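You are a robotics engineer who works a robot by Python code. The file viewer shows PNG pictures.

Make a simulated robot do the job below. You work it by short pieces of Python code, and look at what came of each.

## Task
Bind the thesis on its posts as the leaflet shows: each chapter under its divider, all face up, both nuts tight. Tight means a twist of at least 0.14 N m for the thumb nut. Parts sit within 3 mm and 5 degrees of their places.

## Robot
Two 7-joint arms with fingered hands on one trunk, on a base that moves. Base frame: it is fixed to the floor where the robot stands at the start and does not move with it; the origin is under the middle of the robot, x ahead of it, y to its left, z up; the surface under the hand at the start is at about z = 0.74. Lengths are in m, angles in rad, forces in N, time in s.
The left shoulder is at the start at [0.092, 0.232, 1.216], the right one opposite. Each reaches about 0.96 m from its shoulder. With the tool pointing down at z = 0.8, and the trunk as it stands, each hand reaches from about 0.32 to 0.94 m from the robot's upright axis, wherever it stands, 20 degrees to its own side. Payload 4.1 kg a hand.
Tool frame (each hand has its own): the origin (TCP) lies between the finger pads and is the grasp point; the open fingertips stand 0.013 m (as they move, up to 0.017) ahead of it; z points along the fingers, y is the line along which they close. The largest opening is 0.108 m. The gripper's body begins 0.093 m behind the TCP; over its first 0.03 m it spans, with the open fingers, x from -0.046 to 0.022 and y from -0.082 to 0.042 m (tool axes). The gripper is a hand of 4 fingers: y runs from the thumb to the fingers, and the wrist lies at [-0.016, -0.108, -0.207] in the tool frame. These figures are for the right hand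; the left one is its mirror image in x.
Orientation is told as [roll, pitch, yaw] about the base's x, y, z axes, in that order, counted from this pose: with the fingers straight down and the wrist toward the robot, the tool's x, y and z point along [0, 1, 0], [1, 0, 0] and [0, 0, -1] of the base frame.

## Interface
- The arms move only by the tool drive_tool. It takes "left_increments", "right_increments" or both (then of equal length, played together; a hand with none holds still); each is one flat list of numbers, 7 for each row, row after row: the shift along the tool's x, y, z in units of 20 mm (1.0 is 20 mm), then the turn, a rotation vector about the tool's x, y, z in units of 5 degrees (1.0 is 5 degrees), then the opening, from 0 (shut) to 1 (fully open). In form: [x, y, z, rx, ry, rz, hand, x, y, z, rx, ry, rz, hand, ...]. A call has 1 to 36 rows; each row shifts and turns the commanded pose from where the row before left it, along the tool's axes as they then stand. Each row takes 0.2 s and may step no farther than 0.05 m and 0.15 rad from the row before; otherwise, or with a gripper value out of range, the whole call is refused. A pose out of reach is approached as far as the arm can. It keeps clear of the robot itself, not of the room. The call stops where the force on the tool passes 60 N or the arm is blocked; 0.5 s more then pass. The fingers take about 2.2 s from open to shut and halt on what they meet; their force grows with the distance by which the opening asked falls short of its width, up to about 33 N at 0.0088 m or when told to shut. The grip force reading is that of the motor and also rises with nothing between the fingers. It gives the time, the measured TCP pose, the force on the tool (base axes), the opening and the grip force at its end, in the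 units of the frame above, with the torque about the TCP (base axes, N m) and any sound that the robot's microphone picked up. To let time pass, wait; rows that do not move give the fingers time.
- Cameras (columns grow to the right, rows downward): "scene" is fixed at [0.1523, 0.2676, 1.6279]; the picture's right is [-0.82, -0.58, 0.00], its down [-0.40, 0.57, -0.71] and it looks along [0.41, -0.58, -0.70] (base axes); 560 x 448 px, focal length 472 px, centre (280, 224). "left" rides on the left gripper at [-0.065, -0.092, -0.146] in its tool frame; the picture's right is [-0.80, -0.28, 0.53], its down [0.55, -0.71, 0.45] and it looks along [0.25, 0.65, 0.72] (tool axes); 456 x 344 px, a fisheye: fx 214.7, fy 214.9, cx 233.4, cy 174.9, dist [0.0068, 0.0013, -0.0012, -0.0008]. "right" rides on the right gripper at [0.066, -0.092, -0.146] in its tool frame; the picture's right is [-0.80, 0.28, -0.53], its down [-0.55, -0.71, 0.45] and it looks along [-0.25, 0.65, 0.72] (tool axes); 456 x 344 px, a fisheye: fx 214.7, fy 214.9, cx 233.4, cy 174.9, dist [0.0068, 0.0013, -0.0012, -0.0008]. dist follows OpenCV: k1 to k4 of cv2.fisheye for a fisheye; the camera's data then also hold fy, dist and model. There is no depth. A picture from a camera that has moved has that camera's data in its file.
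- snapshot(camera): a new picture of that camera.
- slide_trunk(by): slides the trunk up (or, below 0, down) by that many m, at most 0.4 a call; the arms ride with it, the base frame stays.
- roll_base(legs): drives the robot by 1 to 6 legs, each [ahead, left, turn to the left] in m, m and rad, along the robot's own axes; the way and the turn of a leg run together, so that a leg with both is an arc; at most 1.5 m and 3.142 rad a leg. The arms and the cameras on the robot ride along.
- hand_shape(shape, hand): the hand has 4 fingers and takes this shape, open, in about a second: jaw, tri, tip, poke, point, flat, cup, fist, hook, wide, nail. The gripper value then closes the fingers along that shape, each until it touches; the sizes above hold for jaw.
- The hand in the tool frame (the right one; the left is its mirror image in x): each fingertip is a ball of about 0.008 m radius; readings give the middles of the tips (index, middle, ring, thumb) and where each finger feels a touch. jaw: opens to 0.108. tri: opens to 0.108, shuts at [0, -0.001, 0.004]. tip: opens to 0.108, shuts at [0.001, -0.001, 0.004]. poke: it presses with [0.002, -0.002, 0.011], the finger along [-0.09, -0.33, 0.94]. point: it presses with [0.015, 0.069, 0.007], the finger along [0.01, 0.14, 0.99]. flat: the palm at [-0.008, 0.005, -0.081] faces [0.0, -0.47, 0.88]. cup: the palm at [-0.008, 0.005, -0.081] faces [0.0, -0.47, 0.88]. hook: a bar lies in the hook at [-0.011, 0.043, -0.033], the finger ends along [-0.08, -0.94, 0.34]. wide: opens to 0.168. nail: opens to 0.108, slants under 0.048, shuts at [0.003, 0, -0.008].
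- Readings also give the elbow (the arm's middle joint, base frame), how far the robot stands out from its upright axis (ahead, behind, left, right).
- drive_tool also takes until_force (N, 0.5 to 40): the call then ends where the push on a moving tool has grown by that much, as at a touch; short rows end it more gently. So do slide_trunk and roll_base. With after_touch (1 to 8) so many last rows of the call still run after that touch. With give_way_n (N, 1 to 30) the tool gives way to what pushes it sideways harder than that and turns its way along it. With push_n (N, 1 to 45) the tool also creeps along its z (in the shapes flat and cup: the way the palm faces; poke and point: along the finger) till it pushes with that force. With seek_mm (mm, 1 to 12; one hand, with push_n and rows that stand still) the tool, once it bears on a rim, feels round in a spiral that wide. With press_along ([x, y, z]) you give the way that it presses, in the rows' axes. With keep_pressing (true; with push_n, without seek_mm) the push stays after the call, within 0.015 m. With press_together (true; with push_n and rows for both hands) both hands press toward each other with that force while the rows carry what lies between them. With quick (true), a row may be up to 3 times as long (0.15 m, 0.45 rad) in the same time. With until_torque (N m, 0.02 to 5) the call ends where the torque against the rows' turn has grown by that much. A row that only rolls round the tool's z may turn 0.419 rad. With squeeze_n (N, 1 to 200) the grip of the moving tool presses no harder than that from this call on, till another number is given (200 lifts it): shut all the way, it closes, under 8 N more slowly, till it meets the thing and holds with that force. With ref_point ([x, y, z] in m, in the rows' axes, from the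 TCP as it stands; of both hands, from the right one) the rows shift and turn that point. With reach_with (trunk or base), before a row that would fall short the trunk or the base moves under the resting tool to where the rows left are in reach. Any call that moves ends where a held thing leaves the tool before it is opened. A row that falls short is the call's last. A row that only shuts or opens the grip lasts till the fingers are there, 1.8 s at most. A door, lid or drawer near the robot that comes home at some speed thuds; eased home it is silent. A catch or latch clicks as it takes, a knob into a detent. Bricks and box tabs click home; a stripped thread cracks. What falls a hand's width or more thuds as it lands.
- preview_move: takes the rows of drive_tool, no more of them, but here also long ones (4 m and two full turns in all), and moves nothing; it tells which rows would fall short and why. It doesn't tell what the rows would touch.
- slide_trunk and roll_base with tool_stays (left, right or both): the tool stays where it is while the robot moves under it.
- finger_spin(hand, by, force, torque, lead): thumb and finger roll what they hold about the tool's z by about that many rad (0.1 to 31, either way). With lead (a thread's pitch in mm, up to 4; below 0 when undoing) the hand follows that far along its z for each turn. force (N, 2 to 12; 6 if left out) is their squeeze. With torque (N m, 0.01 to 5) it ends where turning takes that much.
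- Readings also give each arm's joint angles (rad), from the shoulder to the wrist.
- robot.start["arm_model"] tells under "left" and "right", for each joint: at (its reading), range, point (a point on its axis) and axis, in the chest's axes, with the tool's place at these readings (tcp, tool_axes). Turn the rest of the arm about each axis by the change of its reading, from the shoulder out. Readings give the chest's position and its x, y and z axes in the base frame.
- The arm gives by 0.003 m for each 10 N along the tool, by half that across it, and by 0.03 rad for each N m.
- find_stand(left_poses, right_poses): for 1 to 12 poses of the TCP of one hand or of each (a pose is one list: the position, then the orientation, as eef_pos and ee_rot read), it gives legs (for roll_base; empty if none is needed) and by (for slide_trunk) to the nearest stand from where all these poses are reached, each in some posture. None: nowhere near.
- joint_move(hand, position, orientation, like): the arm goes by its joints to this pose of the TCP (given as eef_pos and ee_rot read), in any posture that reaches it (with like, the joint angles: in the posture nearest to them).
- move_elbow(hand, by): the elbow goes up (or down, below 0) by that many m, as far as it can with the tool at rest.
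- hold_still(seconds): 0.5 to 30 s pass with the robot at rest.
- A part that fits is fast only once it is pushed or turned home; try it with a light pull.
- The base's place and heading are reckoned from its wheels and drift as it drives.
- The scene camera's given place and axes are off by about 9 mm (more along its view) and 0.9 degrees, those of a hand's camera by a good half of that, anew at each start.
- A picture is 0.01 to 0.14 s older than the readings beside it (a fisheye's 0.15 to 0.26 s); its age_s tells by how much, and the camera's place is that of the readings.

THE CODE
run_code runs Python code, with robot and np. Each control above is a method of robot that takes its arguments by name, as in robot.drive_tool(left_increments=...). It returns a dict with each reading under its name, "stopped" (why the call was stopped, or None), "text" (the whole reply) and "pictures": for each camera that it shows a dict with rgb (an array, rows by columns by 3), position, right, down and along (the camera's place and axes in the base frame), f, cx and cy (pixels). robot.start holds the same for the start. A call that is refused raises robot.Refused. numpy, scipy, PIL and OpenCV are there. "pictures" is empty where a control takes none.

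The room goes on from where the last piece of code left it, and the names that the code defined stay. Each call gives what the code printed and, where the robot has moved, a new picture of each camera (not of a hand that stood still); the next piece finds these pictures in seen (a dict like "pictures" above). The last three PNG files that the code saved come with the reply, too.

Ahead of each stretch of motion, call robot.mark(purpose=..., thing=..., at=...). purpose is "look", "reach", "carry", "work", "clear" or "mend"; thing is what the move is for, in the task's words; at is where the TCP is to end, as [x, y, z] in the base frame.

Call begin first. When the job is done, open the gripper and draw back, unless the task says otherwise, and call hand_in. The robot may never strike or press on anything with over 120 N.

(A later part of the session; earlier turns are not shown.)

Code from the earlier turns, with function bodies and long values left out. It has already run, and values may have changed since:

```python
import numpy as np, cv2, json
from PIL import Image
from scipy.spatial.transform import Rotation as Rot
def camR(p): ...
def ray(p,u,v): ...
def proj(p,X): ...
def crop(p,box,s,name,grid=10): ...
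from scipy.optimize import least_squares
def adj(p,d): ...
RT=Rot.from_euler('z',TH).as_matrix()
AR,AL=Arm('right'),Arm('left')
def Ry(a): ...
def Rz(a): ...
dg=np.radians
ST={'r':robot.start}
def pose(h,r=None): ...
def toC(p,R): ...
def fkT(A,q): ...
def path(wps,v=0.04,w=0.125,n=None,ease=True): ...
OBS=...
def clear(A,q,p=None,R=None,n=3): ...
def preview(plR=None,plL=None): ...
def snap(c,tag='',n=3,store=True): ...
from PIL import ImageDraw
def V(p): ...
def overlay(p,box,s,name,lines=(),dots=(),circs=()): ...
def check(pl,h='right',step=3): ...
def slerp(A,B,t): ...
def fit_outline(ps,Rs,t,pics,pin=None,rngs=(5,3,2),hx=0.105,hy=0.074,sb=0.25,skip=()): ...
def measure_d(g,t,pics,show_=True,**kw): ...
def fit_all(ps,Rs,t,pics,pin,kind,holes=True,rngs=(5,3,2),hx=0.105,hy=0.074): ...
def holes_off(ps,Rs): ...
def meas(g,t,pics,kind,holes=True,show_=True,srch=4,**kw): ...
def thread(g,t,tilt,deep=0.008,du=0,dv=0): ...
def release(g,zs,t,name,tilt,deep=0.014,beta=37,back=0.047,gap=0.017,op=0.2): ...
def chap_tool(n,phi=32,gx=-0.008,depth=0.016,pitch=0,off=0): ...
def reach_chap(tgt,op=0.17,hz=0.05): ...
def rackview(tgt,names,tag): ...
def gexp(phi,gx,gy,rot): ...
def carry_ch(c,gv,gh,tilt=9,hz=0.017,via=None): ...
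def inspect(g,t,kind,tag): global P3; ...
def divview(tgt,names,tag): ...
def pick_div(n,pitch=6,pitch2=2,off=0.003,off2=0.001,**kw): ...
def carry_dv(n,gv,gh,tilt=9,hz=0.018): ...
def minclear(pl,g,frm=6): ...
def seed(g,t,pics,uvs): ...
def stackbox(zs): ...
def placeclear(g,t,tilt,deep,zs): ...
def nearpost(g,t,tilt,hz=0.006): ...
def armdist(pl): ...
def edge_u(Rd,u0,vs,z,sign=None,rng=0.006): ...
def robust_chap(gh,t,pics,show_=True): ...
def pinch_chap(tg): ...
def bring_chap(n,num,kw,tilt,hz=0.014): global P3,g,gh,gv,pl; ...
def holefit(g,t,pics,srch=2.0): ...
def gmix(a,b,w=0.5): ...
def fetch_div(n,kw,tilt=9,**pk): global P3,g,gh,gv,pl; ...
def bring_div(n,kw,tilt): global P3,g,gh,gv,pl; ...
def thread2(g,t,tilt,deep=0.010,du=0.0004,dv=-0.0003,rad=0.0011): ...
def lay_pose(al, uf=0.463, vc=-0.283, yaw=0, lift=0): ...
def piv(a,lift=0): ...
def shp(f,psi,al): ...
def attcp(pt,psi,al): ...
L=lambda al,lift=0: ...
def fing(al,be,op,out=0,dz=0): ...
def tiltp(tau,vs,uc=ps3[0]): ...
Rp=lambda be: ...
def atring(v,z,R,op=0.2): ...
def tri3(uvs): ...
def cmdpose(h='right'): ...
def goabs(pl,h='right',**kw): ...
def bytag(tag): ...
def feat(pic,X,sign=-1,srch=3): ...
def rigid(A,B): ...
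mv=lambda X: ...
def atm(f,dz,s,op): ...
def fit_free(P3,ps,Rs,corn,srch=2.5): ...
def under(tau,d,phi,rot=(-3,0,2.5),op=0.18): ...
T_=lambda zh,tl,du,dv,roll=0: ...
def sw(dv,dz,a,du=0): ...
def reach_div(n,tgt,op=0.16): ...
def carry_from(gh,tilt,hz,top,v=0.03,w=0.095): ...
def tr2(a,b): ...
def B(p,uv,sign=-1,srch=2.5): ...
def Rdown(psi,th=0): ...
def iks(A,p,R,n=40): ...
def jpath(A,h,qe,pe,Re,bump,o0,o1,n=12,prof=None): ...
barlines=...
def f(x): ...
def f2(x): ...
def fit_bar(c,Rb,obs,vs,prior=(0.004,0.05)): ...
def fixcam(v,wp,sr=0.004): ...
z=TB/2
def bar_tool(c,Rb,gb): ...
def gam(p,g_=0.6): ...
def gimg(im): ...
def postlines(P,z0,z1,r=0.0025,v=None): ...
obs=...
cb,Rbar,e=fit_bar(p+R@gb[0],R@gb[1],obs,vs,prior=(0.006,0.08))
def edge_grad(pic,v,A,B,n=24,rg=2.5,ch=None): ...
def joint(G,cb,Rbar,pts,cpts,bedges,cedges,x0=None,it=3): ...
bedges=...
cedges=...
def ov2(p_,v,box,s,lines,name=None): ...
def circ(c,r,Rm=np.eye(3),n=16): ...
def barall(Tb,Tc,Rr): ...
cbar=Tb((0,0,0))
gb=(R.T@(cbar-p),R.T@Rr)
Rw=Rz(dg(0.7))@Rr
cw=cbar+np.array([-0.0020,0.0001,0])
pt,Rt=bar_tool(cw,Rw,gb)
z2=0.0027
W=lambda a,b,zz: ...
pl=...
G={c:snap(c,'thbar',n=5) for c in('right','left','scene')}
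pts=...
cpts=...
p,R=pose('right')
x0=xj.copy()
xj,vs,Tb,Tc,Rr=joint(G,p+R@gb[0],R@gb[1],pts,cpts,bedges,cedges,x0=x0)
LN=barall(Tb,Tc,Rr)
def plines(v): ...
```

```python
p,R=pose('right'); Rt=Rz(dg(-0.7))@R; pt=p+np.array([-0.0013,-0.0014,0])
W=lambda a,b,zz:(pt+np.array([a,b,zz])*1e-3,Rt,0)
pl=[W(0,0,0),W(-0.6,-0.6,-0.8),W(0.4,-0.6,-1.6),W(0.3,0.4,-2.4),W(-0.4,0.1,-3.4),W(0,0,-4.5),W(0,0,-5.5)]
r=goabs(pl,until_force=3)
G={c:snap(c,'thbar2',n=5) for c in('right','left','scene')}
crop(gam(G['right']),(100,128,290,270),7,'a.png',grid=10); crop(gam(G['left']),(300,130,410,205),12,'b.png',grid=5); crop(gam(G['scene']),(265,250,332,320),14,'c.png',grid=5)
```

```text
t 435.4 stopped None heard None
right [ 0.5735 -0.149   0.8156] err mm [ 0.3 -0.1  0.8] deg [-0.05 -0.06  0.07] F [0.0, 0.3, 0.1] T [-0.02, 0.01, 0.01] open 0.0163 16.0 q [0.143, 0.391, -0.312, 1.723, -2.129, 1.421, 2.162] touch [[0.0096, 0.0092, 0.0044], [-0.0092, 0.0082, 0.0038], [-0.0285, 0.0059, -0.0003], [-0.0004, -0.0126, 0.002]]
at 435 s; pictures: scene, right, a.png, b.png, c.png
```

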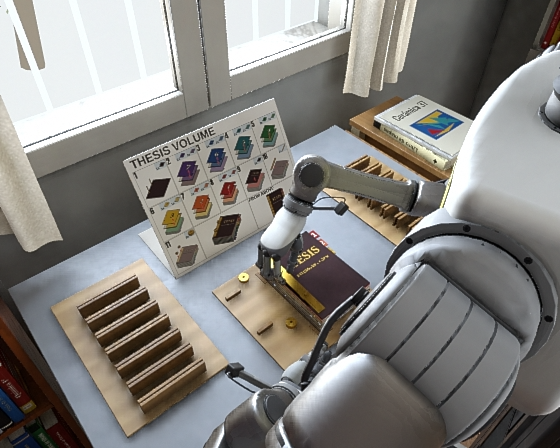

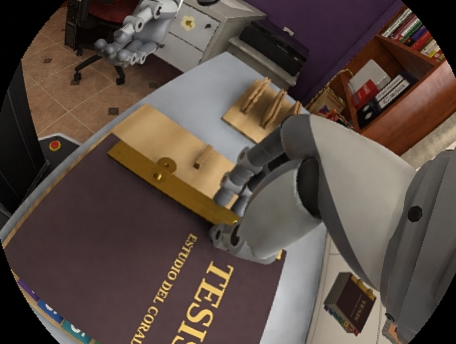

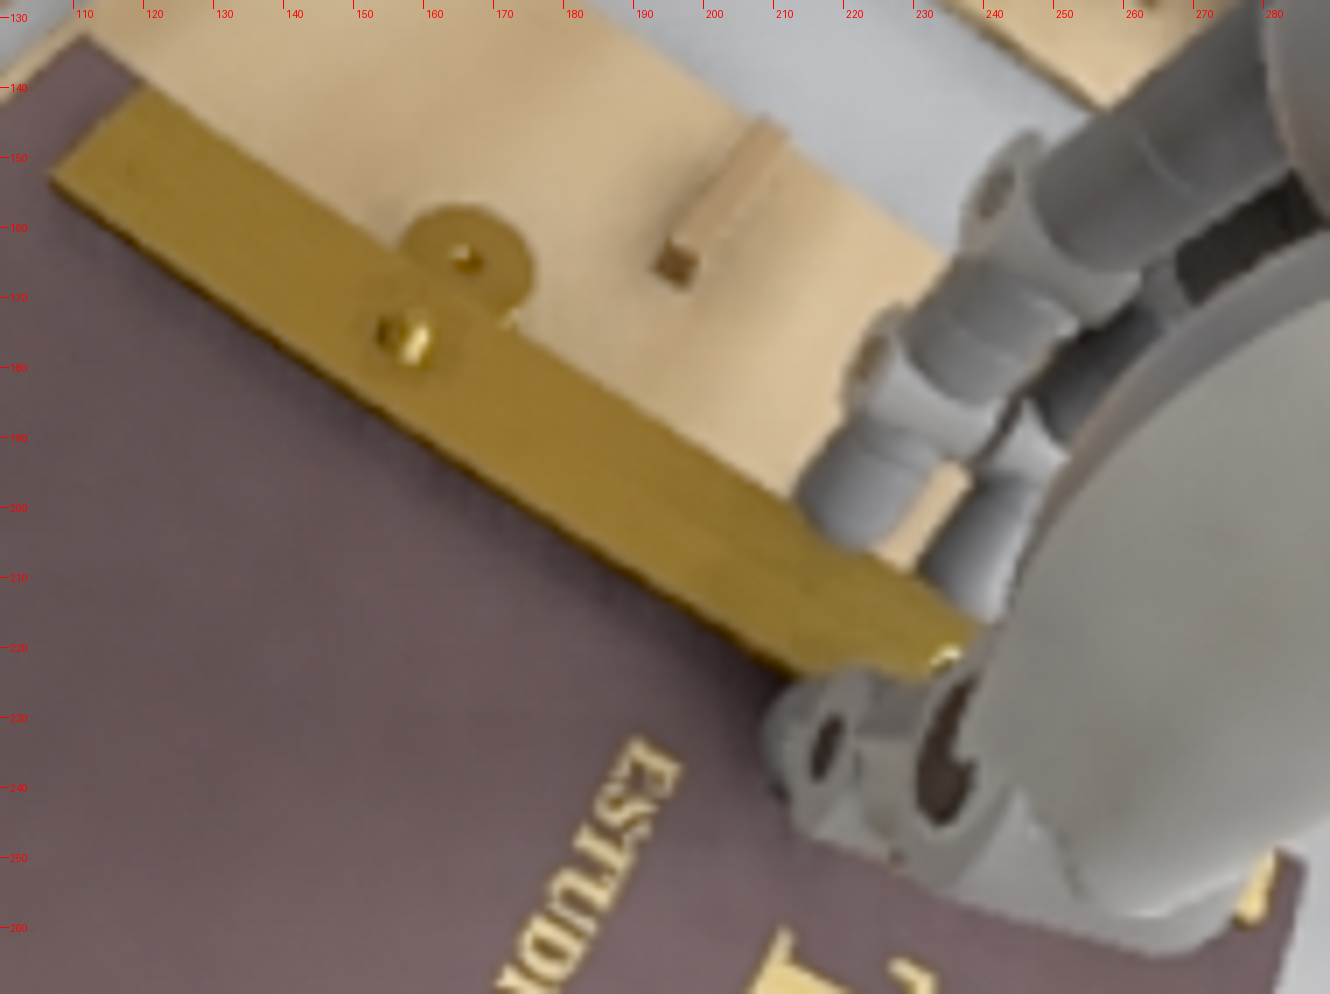

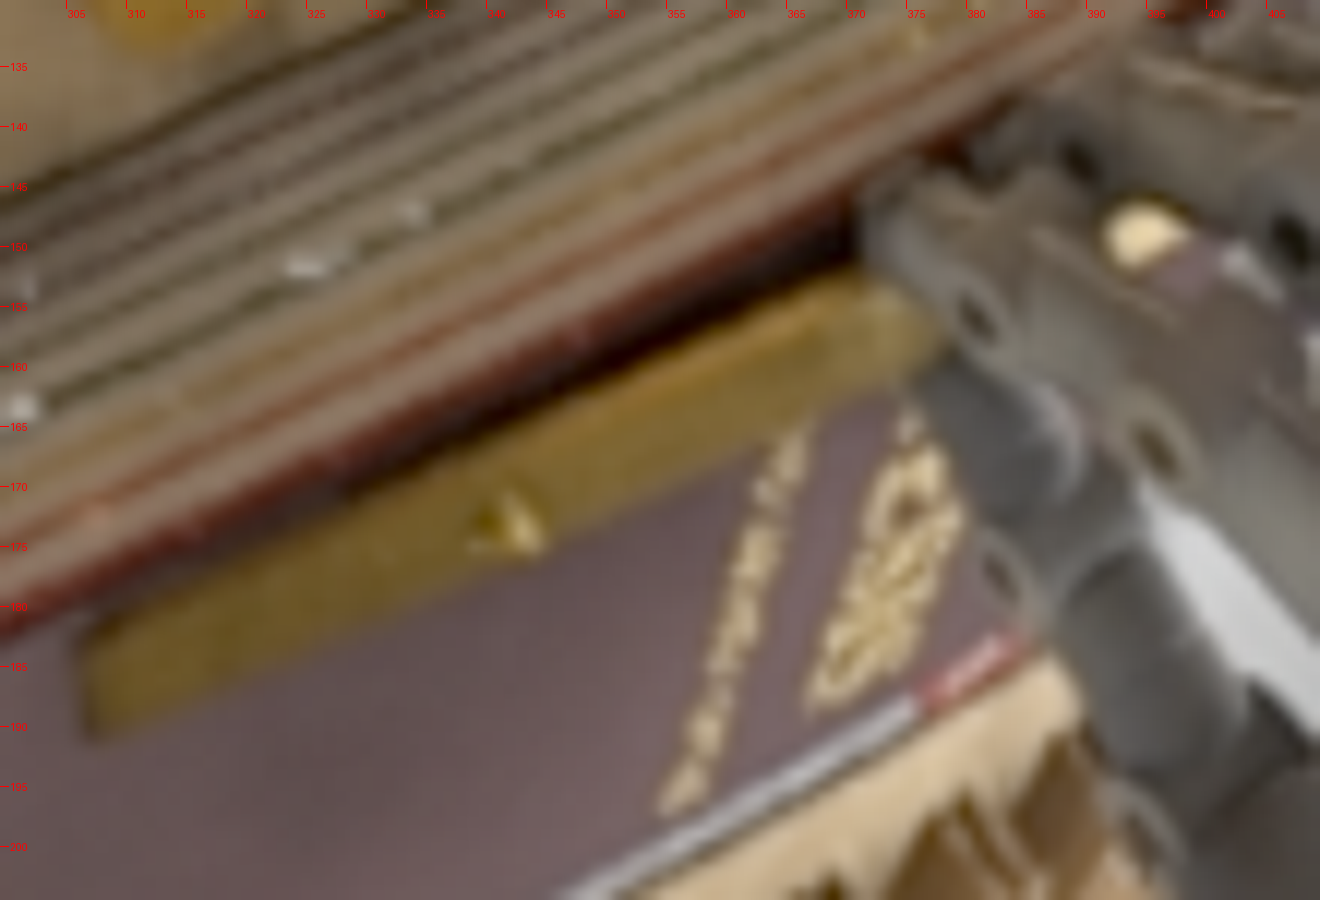

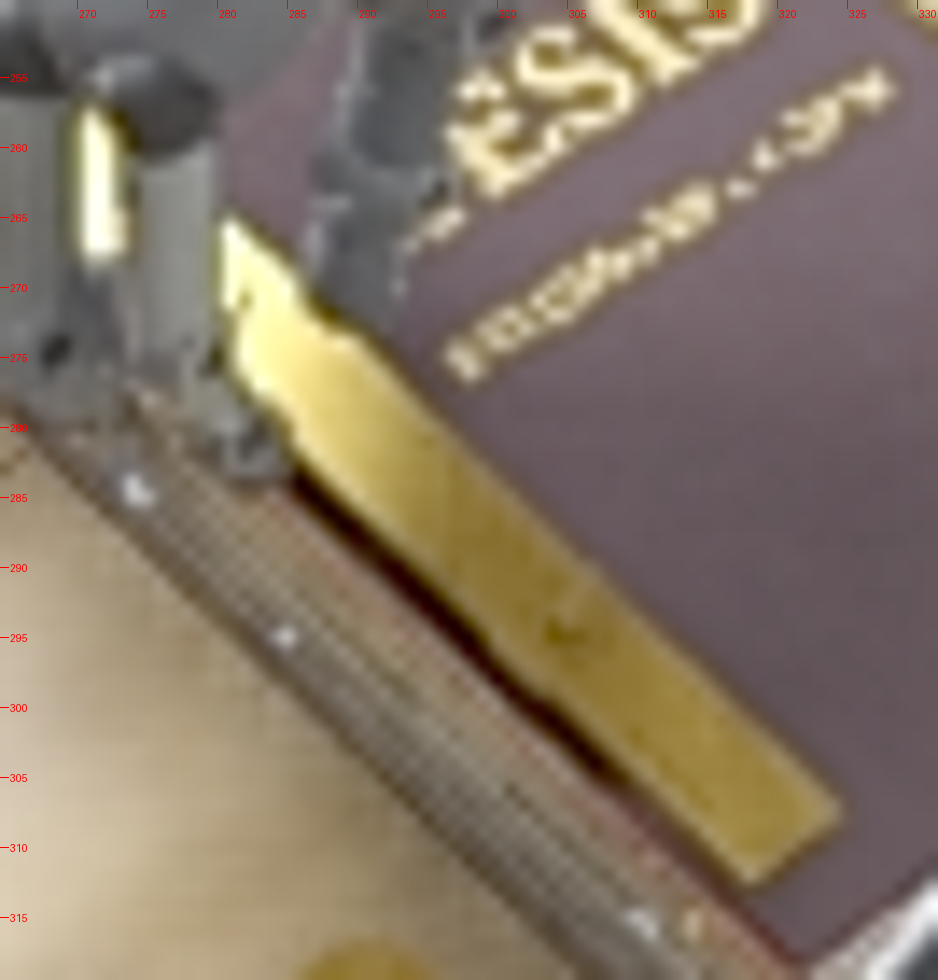

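```python
qc=np.array(ST['r']['right_joint angles'])
N1=np.array([0.6605,-0.0997,0.7604]); N2=np.array([0.4955,-0.1026,0.761])
for nm,P in (('n1',N1-[0,0,0.003]),('n2',N2-[0,0,0.003]),('p1',np.array([0.584,-0.15,0.83])),('p2',np.array([0.504,-0.15,0.83]))):
    q=qc.copy()
    for psi in (90,120,150,165,180,200):
        Rn=Rdown(dg(psi)); q,e=AR.ik(*toC(P,Rn),q,it=60,null=0.1)
        print(nm,psi,np.round(q,2),round(e,4),'elbow',np.round(fkT(AR,q)[2][3],2),[c for c in clear(AR,q,P,Rn,6) if c[2] not in('board','table')][:3])
```

```text
n1 90 [ 0.42  0.48 -0.66  1.33 -1.97  0.98  2.18] 0.0 elbow [ 0.48 -0.47  1.01] [(0.004, 'thenar', 'stack'), (0.028, 'palm', 'stack')]
n1 120 [ 0.68  0.53 -1.04  1.1  -1.49  1.04  1.62] 0.0 elbow [ 0.55 -0.45  1.07] [(0.021, 'thenar', 'stack'), (0.034, 'palm', 'stack')]
n1 150 [ 0.88  0.45 -1.3   0.88 -1.27  1.25  1.13] 0.0 elbow [ 0.59 -0.39  1.1 ] [(0.026, 'fore3', 'leaf'), (0.034, 'knI', 'stack')]
n1 165 [ 0.96  0.39 -1.44  0.77 -1.2   1.35  0.9 ] 0.0 elbow [ 0.6  -0.35  1.12] [(0.02, 'fore3', 'leaf'), (0.029, 'knI', 'stack'), (0.029, 'pipI', 'stack')]
n1 180 [ 1.02  0.32 -1.54  0.69 -1.21  1.45  0.69] 0.0 elbow [ 0.6  -0.32  1.13] [(0.02, 'fore3', 'leaf'), (0.02, 'pipI', 'stack'), (0.024, 'knI', 'stack')]
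n1 200 [ 1.08  0.24 -1.63  0.62 -1.28  1.55  0.43] 0.0 elbow [ 0.6  -0.29  1.14] [(0.008, 'pipI', 'stack'), (0.02, 'knI', 'stack'), (0.024, 'pipM', 'stack')]
n2 90 [ 0.03  0.38 -0.55  1.79 -2.34  1.14  2.32] 0.0001 elbow [ 0.33 -0.49  0.95] [(-0.015, 'thenar', 'posts'), (-0.001, 'thenar', 'stack'), (0.012, 'palm', 'posts')]
n2 120 [ 0.39  0.57 -0.96  1.61 -1.89  1.05  2.  ] 0.0 elbow [ 0.47 -0.5   1.01] [(-0.012, 'thenar', 'posts'), (-0.001, 'thenar', 'stack'), (0.017, 'palm', 'posts')]
n2 150 [ 0.69  0.56 -1.3   1.45 -1.56  1.1   1.56] 0.0 elbow [ 0.55 -0.45  1.07] [(0.003, 'thenar', 'posts'), (0.005, 'thenar', 'stack'), (0.025, 'palm', 'posts')]
n2 165 [ 0.83  0.52 -1.47  1.38 -1.43  1.14  1.35] 0.0 elbow [ 0.58 -0.42  1.09] [(0.013, 'thenar', 'stack'), (0.014, 'thenar', 'posts'), (0.026, 'pipI', 'stack')]
n2 180 [ 0.92  0.45 -1.58  1.32 -1.38  1.21  1.15] 0.0 elbow [ 0.59 -0.39  1.11] [(0.017, 'pipI', 'stack'), (0.023, 'knI', 'stack'), (0.023, 'thenar', 'stack')]
n2 200 [ 1.01  0.36 -1.69  1.27 -1.37  1.32  0.92] 0.0 elbow [ 0.6  -0.34  1.13] [(0.005, 'pipI', 'stack'), (0.019, 'knI', 'stack'), (0.021, 'knI', 'posts')]
p1 90 [ 0.22  0.58 -0.51  1.79 -2.09  1.19  2.37] 0.0001 elbow [ 0.42 -0.53  1.  ] [(0.046, 'pipI', 'posts'), (0.053, 'pipM', 'posts'), (0.055, 'pipI', 'stack')]
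p1 120 [ 0.55  0.75 -0.94  1.61 -1.63  1.09  1.92] 0.0 elbow [ 0.52 -0.54  1.08] [(0.042, 'pipI', 'posts'), (0.052, 'pipI', 'stack'), (0.052, 'pipM', 'posts')]
p1 150 [ 0.82  0.73 -1.28  1.46 -1.35  1.2   1.44] 0.0 elbow [ 0.59 -0.49  1.13] [(0.036, 'pipI', 'posts'), (0.046, 'pipM', 'posts'), (0.05, 'pipI', 'stack')]
p1 165 [ 0.95  0.69 -1.45  1.4  -1.26  1.25  1.22] 0.0 elbow [ 0.61 -0.46  1.16] [(0.036, 'pipI', 'posts'), (0.043, 'pipM', 'posts'), (0.05, 'pipI', 'stack')]
p1 180 [ 1.05  0.63 -1.56  1.35 -1.23  1.33  1.03] 0.0 elbow [ 0.62 -0.43  1.17] [(0.036, 'pipI', 'posts'), (0.04, 'pipM', 'posts'), (0.047, 'pipR', 'posts')]
p1 200 [ 1.14  0.55 -1.68  1.32 -1.26  1.42  0.79] 0.0 elbow [ 0.64 -0.39  1.19] [(0.039, 'pipI', 'posts'), (0.04, 'pipM', 'posts'), (0.041, 'pipR', 'posts')]
p2 90 [ 0.04  0.51 -0.46  2.   -2.24  1.27  2.41] 0.0001 elbow [ 0.34 -0.53  0.97] [(0.047, 'pipI', 'posts'), (0.05, 'pipR', 'posts'), (0.053, 'pipM', 'posts')]
p2 120 [ 0.4   0.73 -0.88  1.83 -1.82  1.14  2.08] 0.0 elbow [ 0.48 -0.55  1.05] [(0.046, 'pipI', 'posts'), (0.048, 'knI', 'lhand'), (0.048, 'pipI', 'lhand')]
p2 150 [ 0.72  0.74 -1.25  1.69 -1.51  1.16  1.64] 0.0 elbow [ 0.56 -0.51  1.11] [(0.039, 'pipI', 'lhand'), (0.043, 'pipM', 'lhand'), (0.045, 'knI', 'lhand')]
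p2 165 [ 0.88  0.71 -1.44  1.63 -1.4   1.18  1.43] 0.0 elbow [ 0.6  -0.48  1.14] [(0.037, 'pipM', 'lhand'), (0.041, 'pipI', 'lhand'), (0.046, 'pipR', 'lhand')]
p2 180 [ 0.99  0.65 -1.56  1.58 -1.34  1.24  1.23] 0.0 elbow [ 0.62 -0.44  1.16] [(0.034, 'pipM', 'lhand'), (0.037, 'pipR', 'lhand'), (0.045, 'knR', 'lhand')]
p2 200 [ 1.1   0.56 -1.68  1.54 -1.33  1.34  1.  ] 0.0 elbow [ 0.63 -0.4   1.18] [(0.029, 'pipR', 'lhand'), (0.035, 'knR', 'lhand'), (0.039, 'pipM', 'lhand')]
at 435 s; pictures: none, as the robot has not moved
```

```python
p0,R0=cmdpose('right')
r=goabs([(p0-[0,0,0.001],R0,0.0),(p0-[0,0,0.001],R0,0.3)],until_force=3)
R1=Rdown(dg(135)); p1=np.array([0.545,-0.118,0.862])
robot.mark(purpose='clear',thing='brass bar',at=list(RT@p1))
p0,R0=cmdpose('right')
r=goabs(path([(p0,R0,0.3),(p0+[0,0,0.022],R0,0.36),(p1,R1,0.6)],v=0.03,w=0.125),squeeze_n=200)
G={c:snap(c,'relbar',n=6) for c in('right','left','scene')}
crop(gam(G['left']),(280,70,420,210),8,'b.png',grid=10); crop(gam(G['right'],0.8),(40,120,330,344),5,'a.png',grid=10)
```

```text
t 437.4 stopped stopped in row 2 (right hand): the force on the tool changed by as much as was asked; the commanded pose now lies on the row's line, as far along as the tool got heard None
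right [ 0.5737 -0.1483  0.8155] err mm [0.5 0.5 1.6] deg [-0.23 -0.02  0.07] F [0.4, 0.4, 4.0] T [-0.05, 0.04, -0.01] open 0.0335 0.1 q [0.145, 0.391, -0.312, 1.723, -2.131, 1.422, 2.166] touch [None, None, None, [-0.0012, -0.0313, 0.0131]]
t 439.7 stopped None heard None
right [ 0.5444 -0.1192  0.8619] err mm [-0.6 -1.2 -0.1] deg [-0.08  0.24  0.42] F [-0.1, 0.3, 0.7] T [-0.02, 0.02, -0.02] open 0.0635 0.1 q [0.372, 0.412, -0.52, 1.682, -1.943, 1.667, 1.777] touch None
at 440 s; pictures: scene, right, b.png, a.png
```

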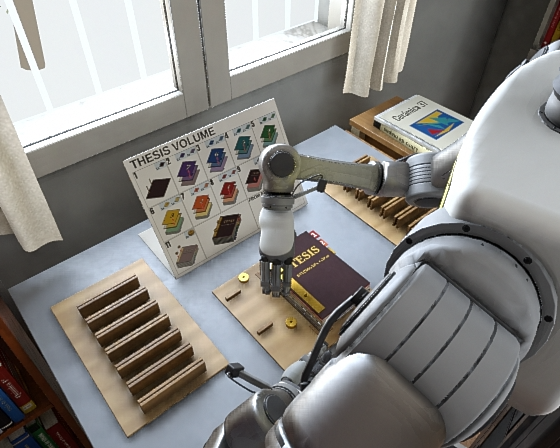

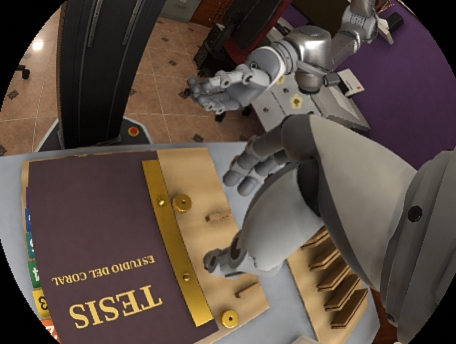

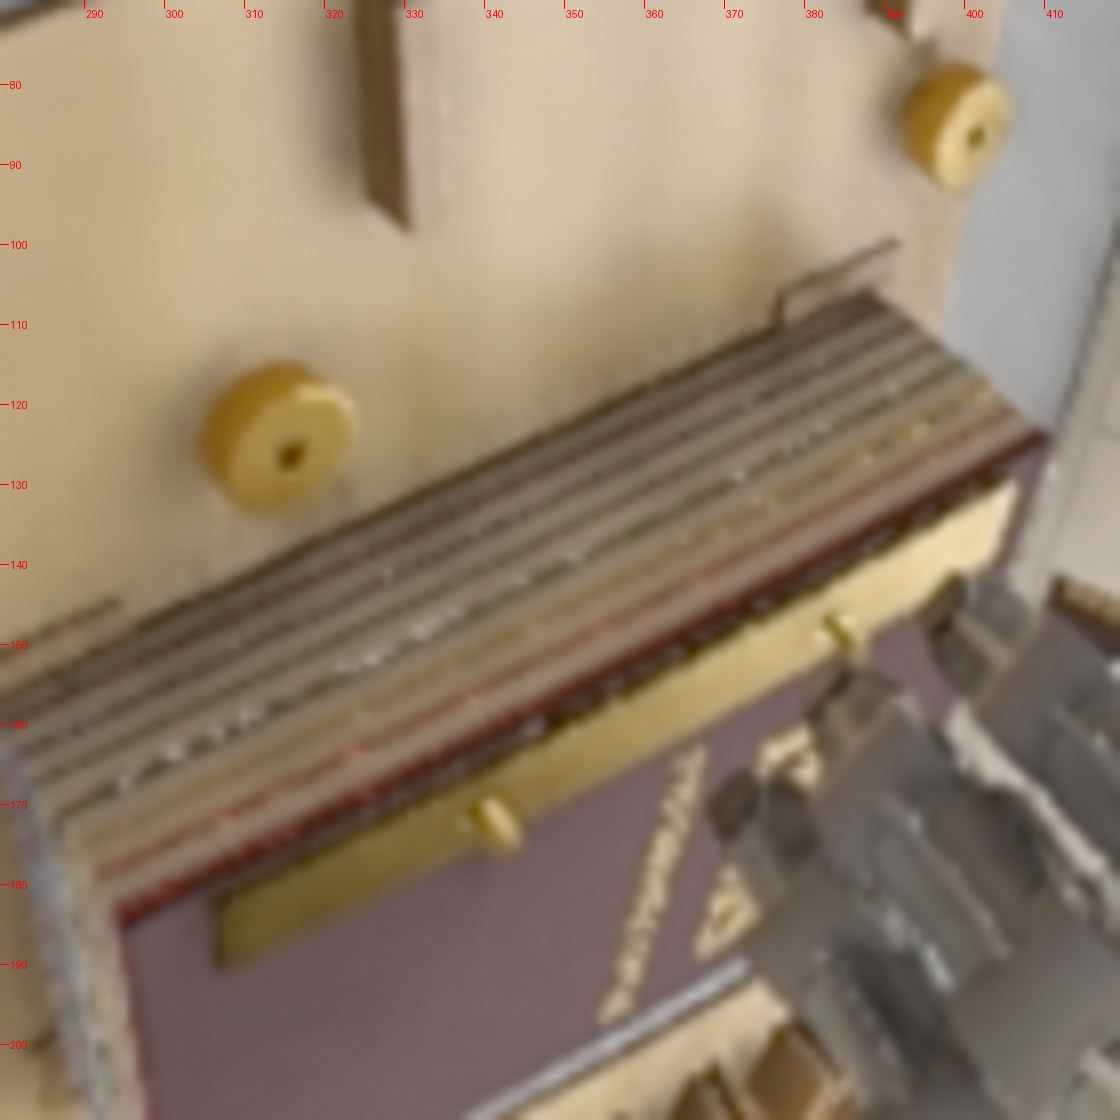

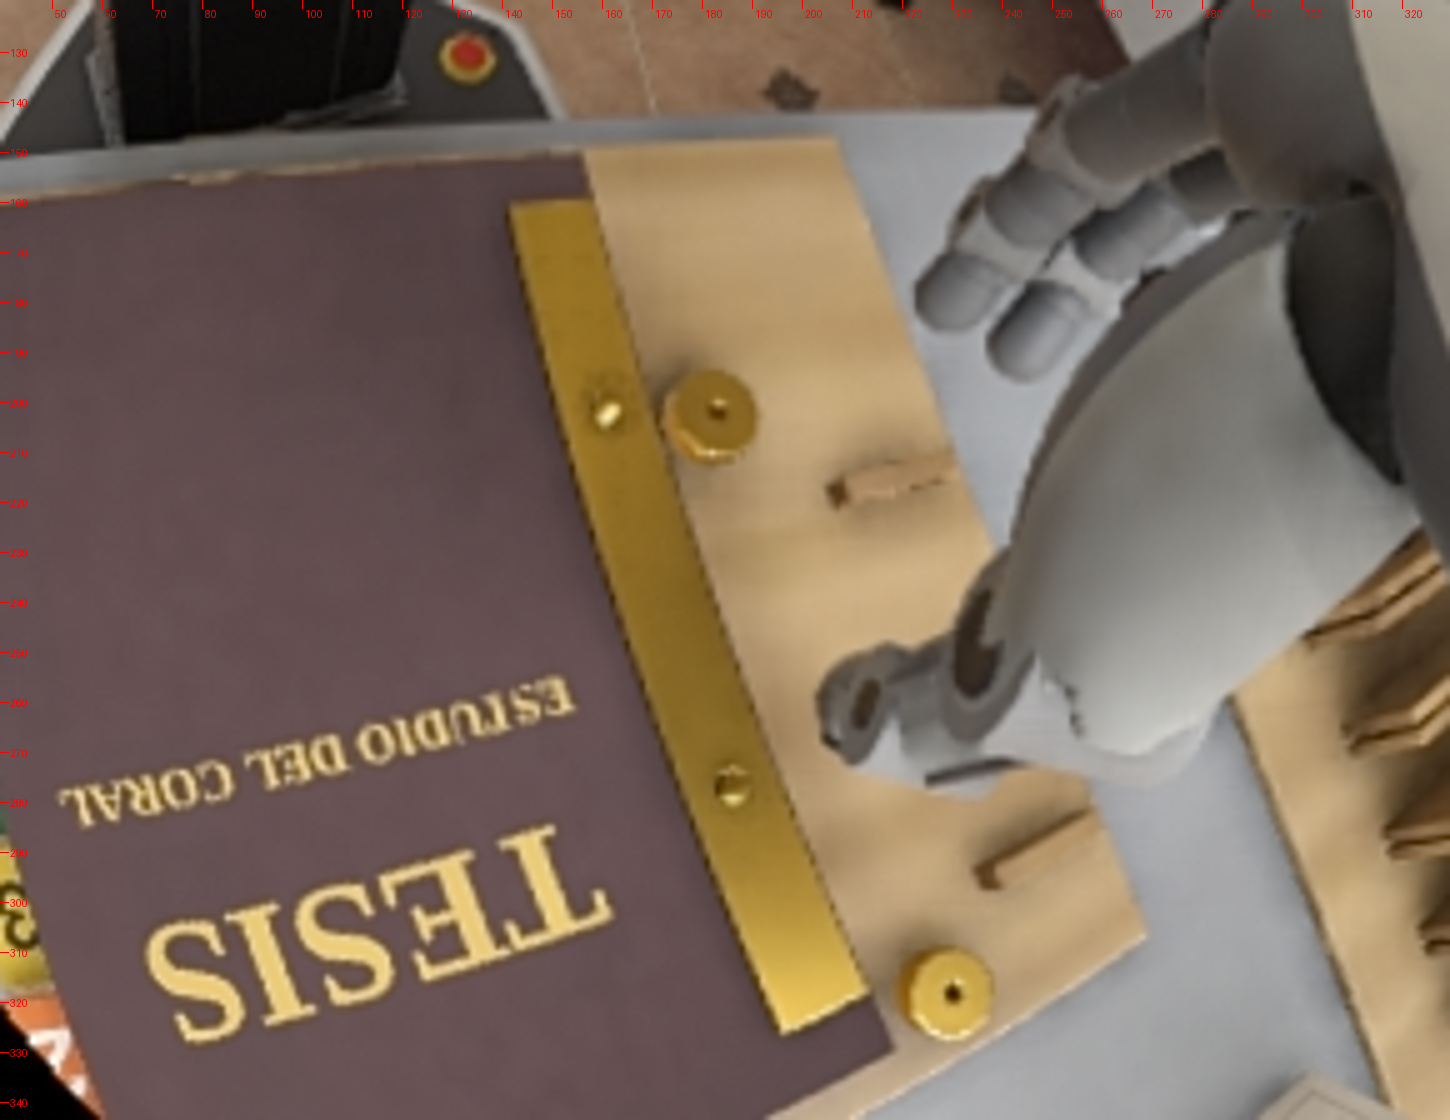

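```python
robot.mark(purpose='reach',thing='near thumb nut',at=list(RT@N2))
r=robot.hand_shape(shape='tip',hand='right'); ST['r']=r; print(r['text'])
G2={c:snap(c,'tipshape',n=4) for c in('right','left','scene')}
def cyl(c,R_,h,v,Rm=np.eye(3)):
    d=c-v['position']; n=np.cross(Rm[:,2],d); n/=np.linalg.norm(n)
    return circ(c,R_,Rm,24)+circ(c-Rm[:,2]*h,R_,Rm,24)+[(c+s*R_*n,c+s*R_*n-Rm[:,2]*h) for s in(1,-1)]
ims=[]
for k in ('left','scene'):
    for N in (N2,N1):
        v=V(G[k]); c=proj(v,N-[0,0,0.006]).astype(int); ims.append(ov2(gam(G[k]),v,(c[0]-15,c[1]-15,c[0]+15,c[1]+15),18,cyl(N,0.0125,0.011,v)))
M=Image.new('RGB',(1080,1080))
for i,im in enumerate(ims): M.paste(im,((i//2)*540,(i%2)*540))
M.save('a.png')
crop(gam(G2['left']),(330,100,456,260),7,'b.png',grid=10)
```

```text
time_s: 440.6
left_eef_pos: [0.344, -0.1602, 0.8436]
left_ee_rot: [1.874, 1.567, -2.846]
left_wrist_force: [-0.2, -0.8, -0.2]
left_torque: [0.01, 0.03, 0.01]
left_opening: 0.0063
left_grasp_force: 0.0
left_shape: jaw
left_fingertips: [[-0.0082, 0.0108, 0.0043], [0.0107, 0.0096, 0.0041], [0.0271, 0.011, -0.0008], [-0.0013, -0.0109, 0.003]]
left_joint angles: [0.304, 0.979, -1.389, 1.962, -1.669, 0.279, -1.121]
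left_elbow: [0.2631, 0.3434, 1.0899]
right_eef_pos: [0.4972, -0.2526, 0.8622]
right_ee_rot: [-0.001, -0.003, 2.103]
right_wrist_force: [0.3, -0.3, 0.2]
right_torque: [-0.02, -0.01, -0.01]
right_opening: 0.1048
right_grasp_force: 0.1
right_shape: tip
right_fingertips: [[0.0009, 0.0607, 0.0036], [-0.0086, -0.0039, -0.0496], [-0.0268, -0.0067, -0.058], [-0.008, -0.0617, 0.0021]]
right_joint angles: [0.37, 0.412, -0.518, 1.684, -1.943, 1.665, 1.778]
right_elbow: [0.3285, -0.5612, 0.9942]
trunk travel left (down, up): [-0.82, 0.12]
robot x, y, heading: [0.0872, -0.1897, -0.009]
stands out: [0.57, 0.289, 0.606, 0.447]
chest position: [0.09, -0.1918, 1.3132]
chest axes: [[1.0, -0.0013, -0.0026], [0.0013, 1.0, -0.0006], [0.0026, 0.0006, 1.0]]
at 441 s; pictures: scene, right, a.png, b.png
```

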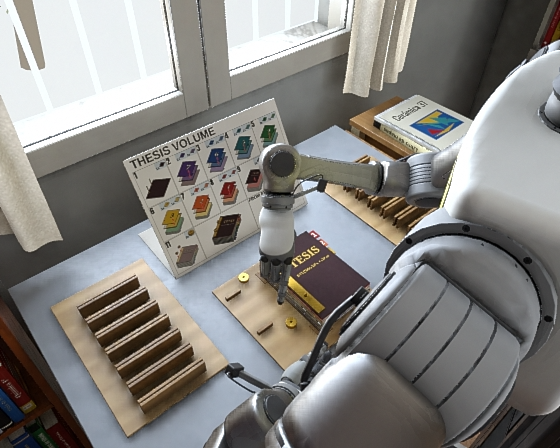

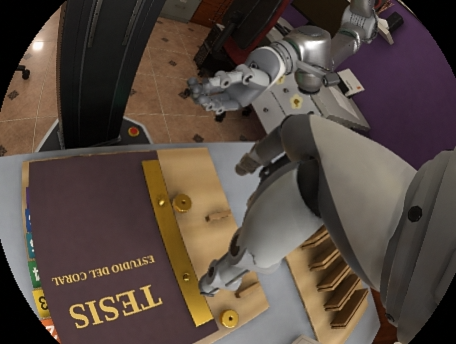

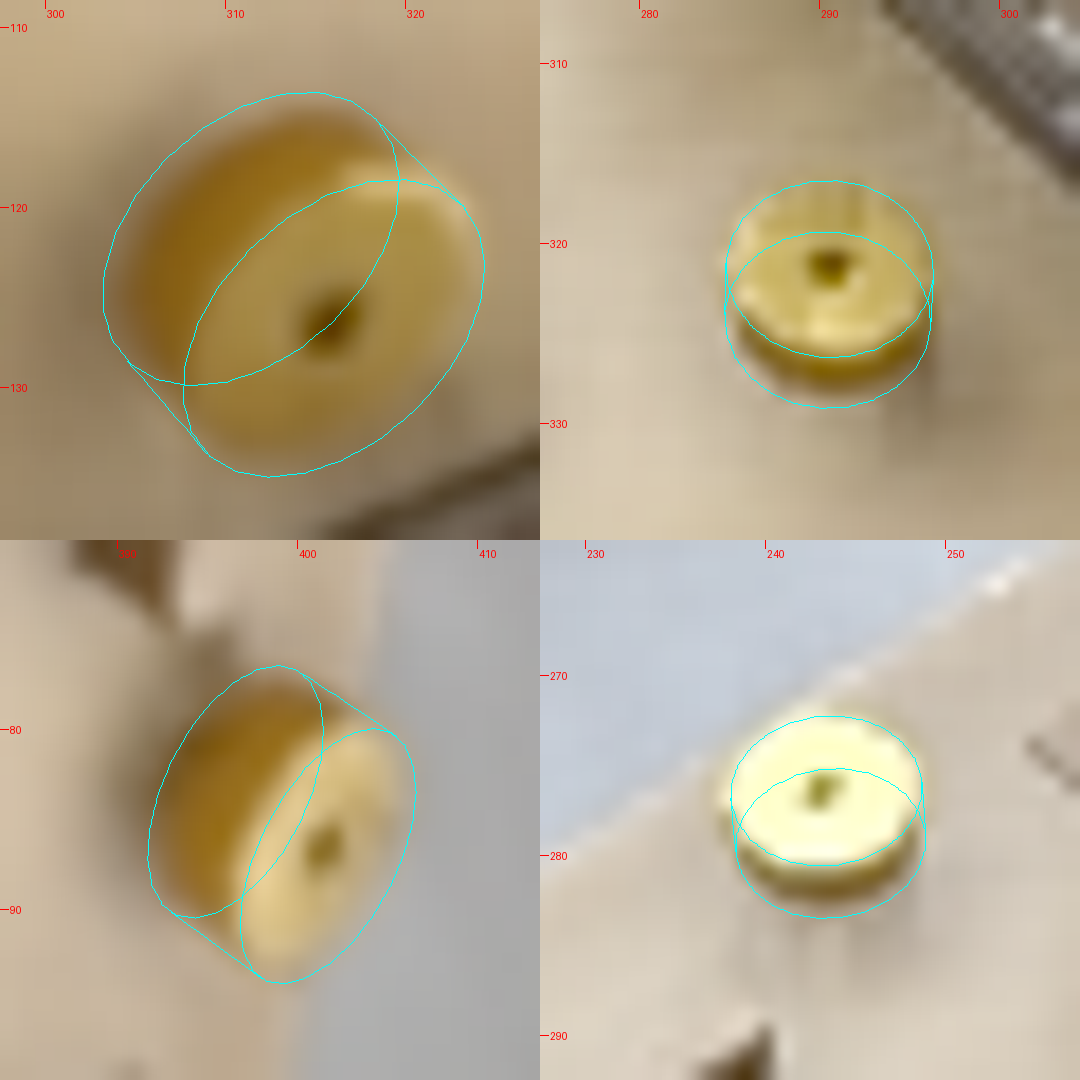

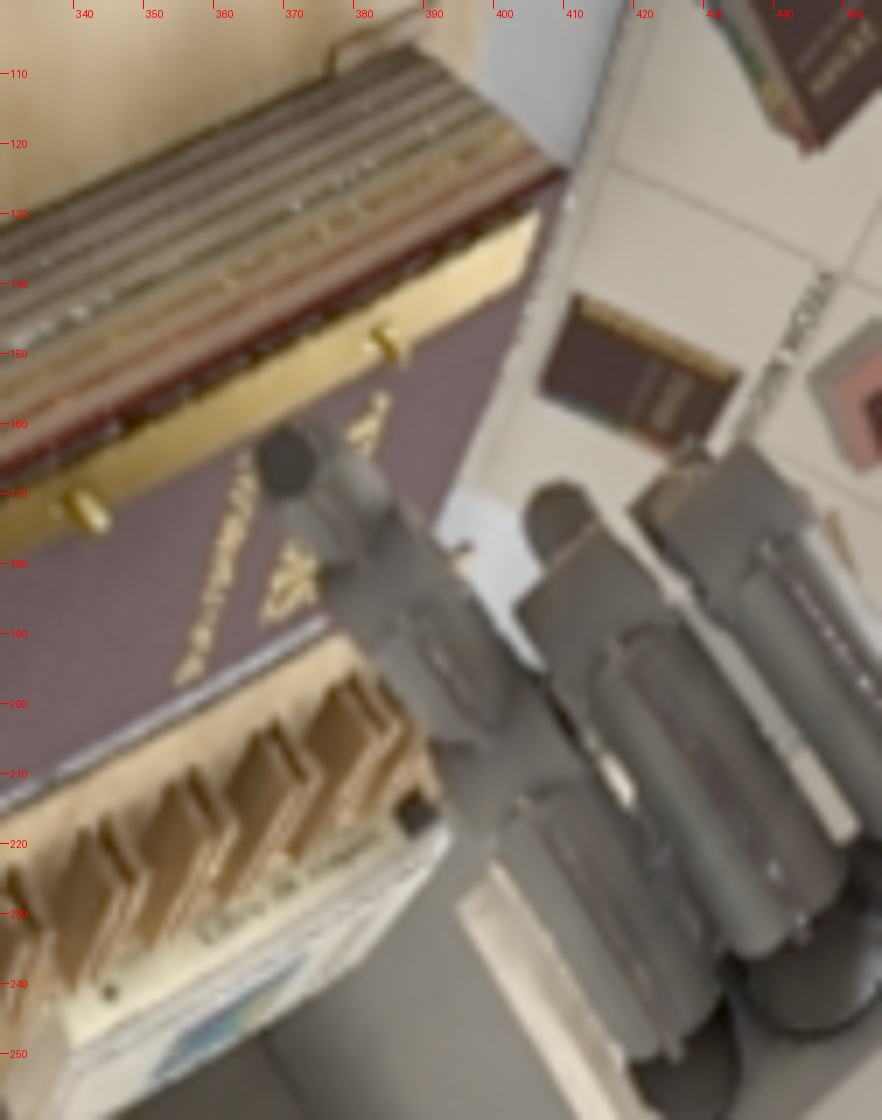

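```python
ZS=0.8005; OBS['stack']=stackbox(ZS+0.003)
RN2=Rdown(dg(172)); pN2=N2+[0,0,0.0005]
p0,R0=cmdpose('right')
w=[(p0,R0,0.97),(np.array([0.515,-0.105,0.85]),slerp(R0,RN2,0.7),0.6),(pN2+[0.002,0,0.055],RN2,0.42),(pN2+[0.001,0,0.028],RN2,0.38)]
pl=path(w,v=0.02,w=0.1); print(len(pl),[round(x[2],2) for x in pl]); check(pl,step=2); rr=preview(pl)
if 'every row' in rr['text']:
    r=goabs(pl); print(r['right_fingertips'])
    G={c:snap(c,'hn2',n=5) for c in('right','left','scene')}
    p,R=pose('right'); tp=[(p+R@np.array(r['right_fingertips'][i]),0.0075) for i in(0,3)]
    overlay(gam(G['right'],0.8),(100,130,330,344),6,'a.png',circs=tp,lines=circ(N2,0.012)+circ(N1,0.012),dots=[N2,N1]); overlay(gam(G['left']),(280,90,400,200),9,'b.png',circs=tp); overlay(gam(G['scene']),(255,270,335,350),11,'c.png',circs=tp)
```

```text
10 [0.94, 0.87, 0.79, 0.71, 0.63, 0.55, 0.48, 0.41, 0.39, 0.38]
0 [ 0.5431 -0.1171  0.8622] [ 0.4   0.43 -0.56  1.66 -1.92  1.65  1.76] 0.0 [(0.081, 'pipI', 'lhand'), (0.081, 'pipI', 'posts')]
2 [ 0.5324 -0.1107  0.8594] [ 0.47  0.44 -0.67  1.62 -1.85  1.65  1.66] 0.0 [(0.067, 'pipI', 'lhand'), (0.072, 'knI', 'lhand')]
4 [ 0.5182 -0.1057  0.852 ] [ 0.54  0.45 -0.8   1.58 -1.8   1.66  1.54] 0.0 [(0.051, 'pipI', 'lhand'), (0.054, 'pipM', 'lhand')]
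6 [ 0.5018 -0.103   0.8319] [ 0.6   0.44 -0.93  1.53 -1.77  1.65  1.41] 0.0 [(0.033, 'pipM', 'lhand'), (0.035, 'pipI', 'lhand')]
8 [ 0.4966 -0.1026  0.7973] [ 0.61  0.43 -1.02  1.45 -1.76  1.58  1.33] 0.0 [(0.027, 'pipM', 'lhand'), (0.03, 'pipI', 'lhand')]
9 [ 0.4965 -0.1026  0.7895] [ 0.62  0.43 -1.05  1.43 -1.75  1.55  1.31] 0.0 [(0.026, 'pipI', 'stack'), (0.027, 'pipM', 'lhand')]
every row is in reach
right fingertips at the last pose, as now bent (base frame): [[0.399, -0.202, 0.786], [0.462, -0.217, 0.839], [0.472, -0.201, 0.847], [0.515, -0.24, 0.787]]
t 443.1 stopped None heard None
right [ 0.4953 -0.1016  0.7893] err mm [-1.2  1.  -0.2] deg [ 0.22 -0.09  0.15] F [0.5, 0.2, 0.2] T [-0.03, -0.01, -0.02] open 0.0399 0.1 q [0.536, 0.384, -0.916, 1.454, -1.866, 1.66, 1.299] touch None
[[-0.0001, 0.0285, 0.0045], [-0.0097, -0.0042, -0.0508], [-0.0275, -0.0077, -0.0601], [-0.0021, -0.0291, 0.0026]]
at 443 s; pictures: scene, right, a.png, b.png, c.png
```

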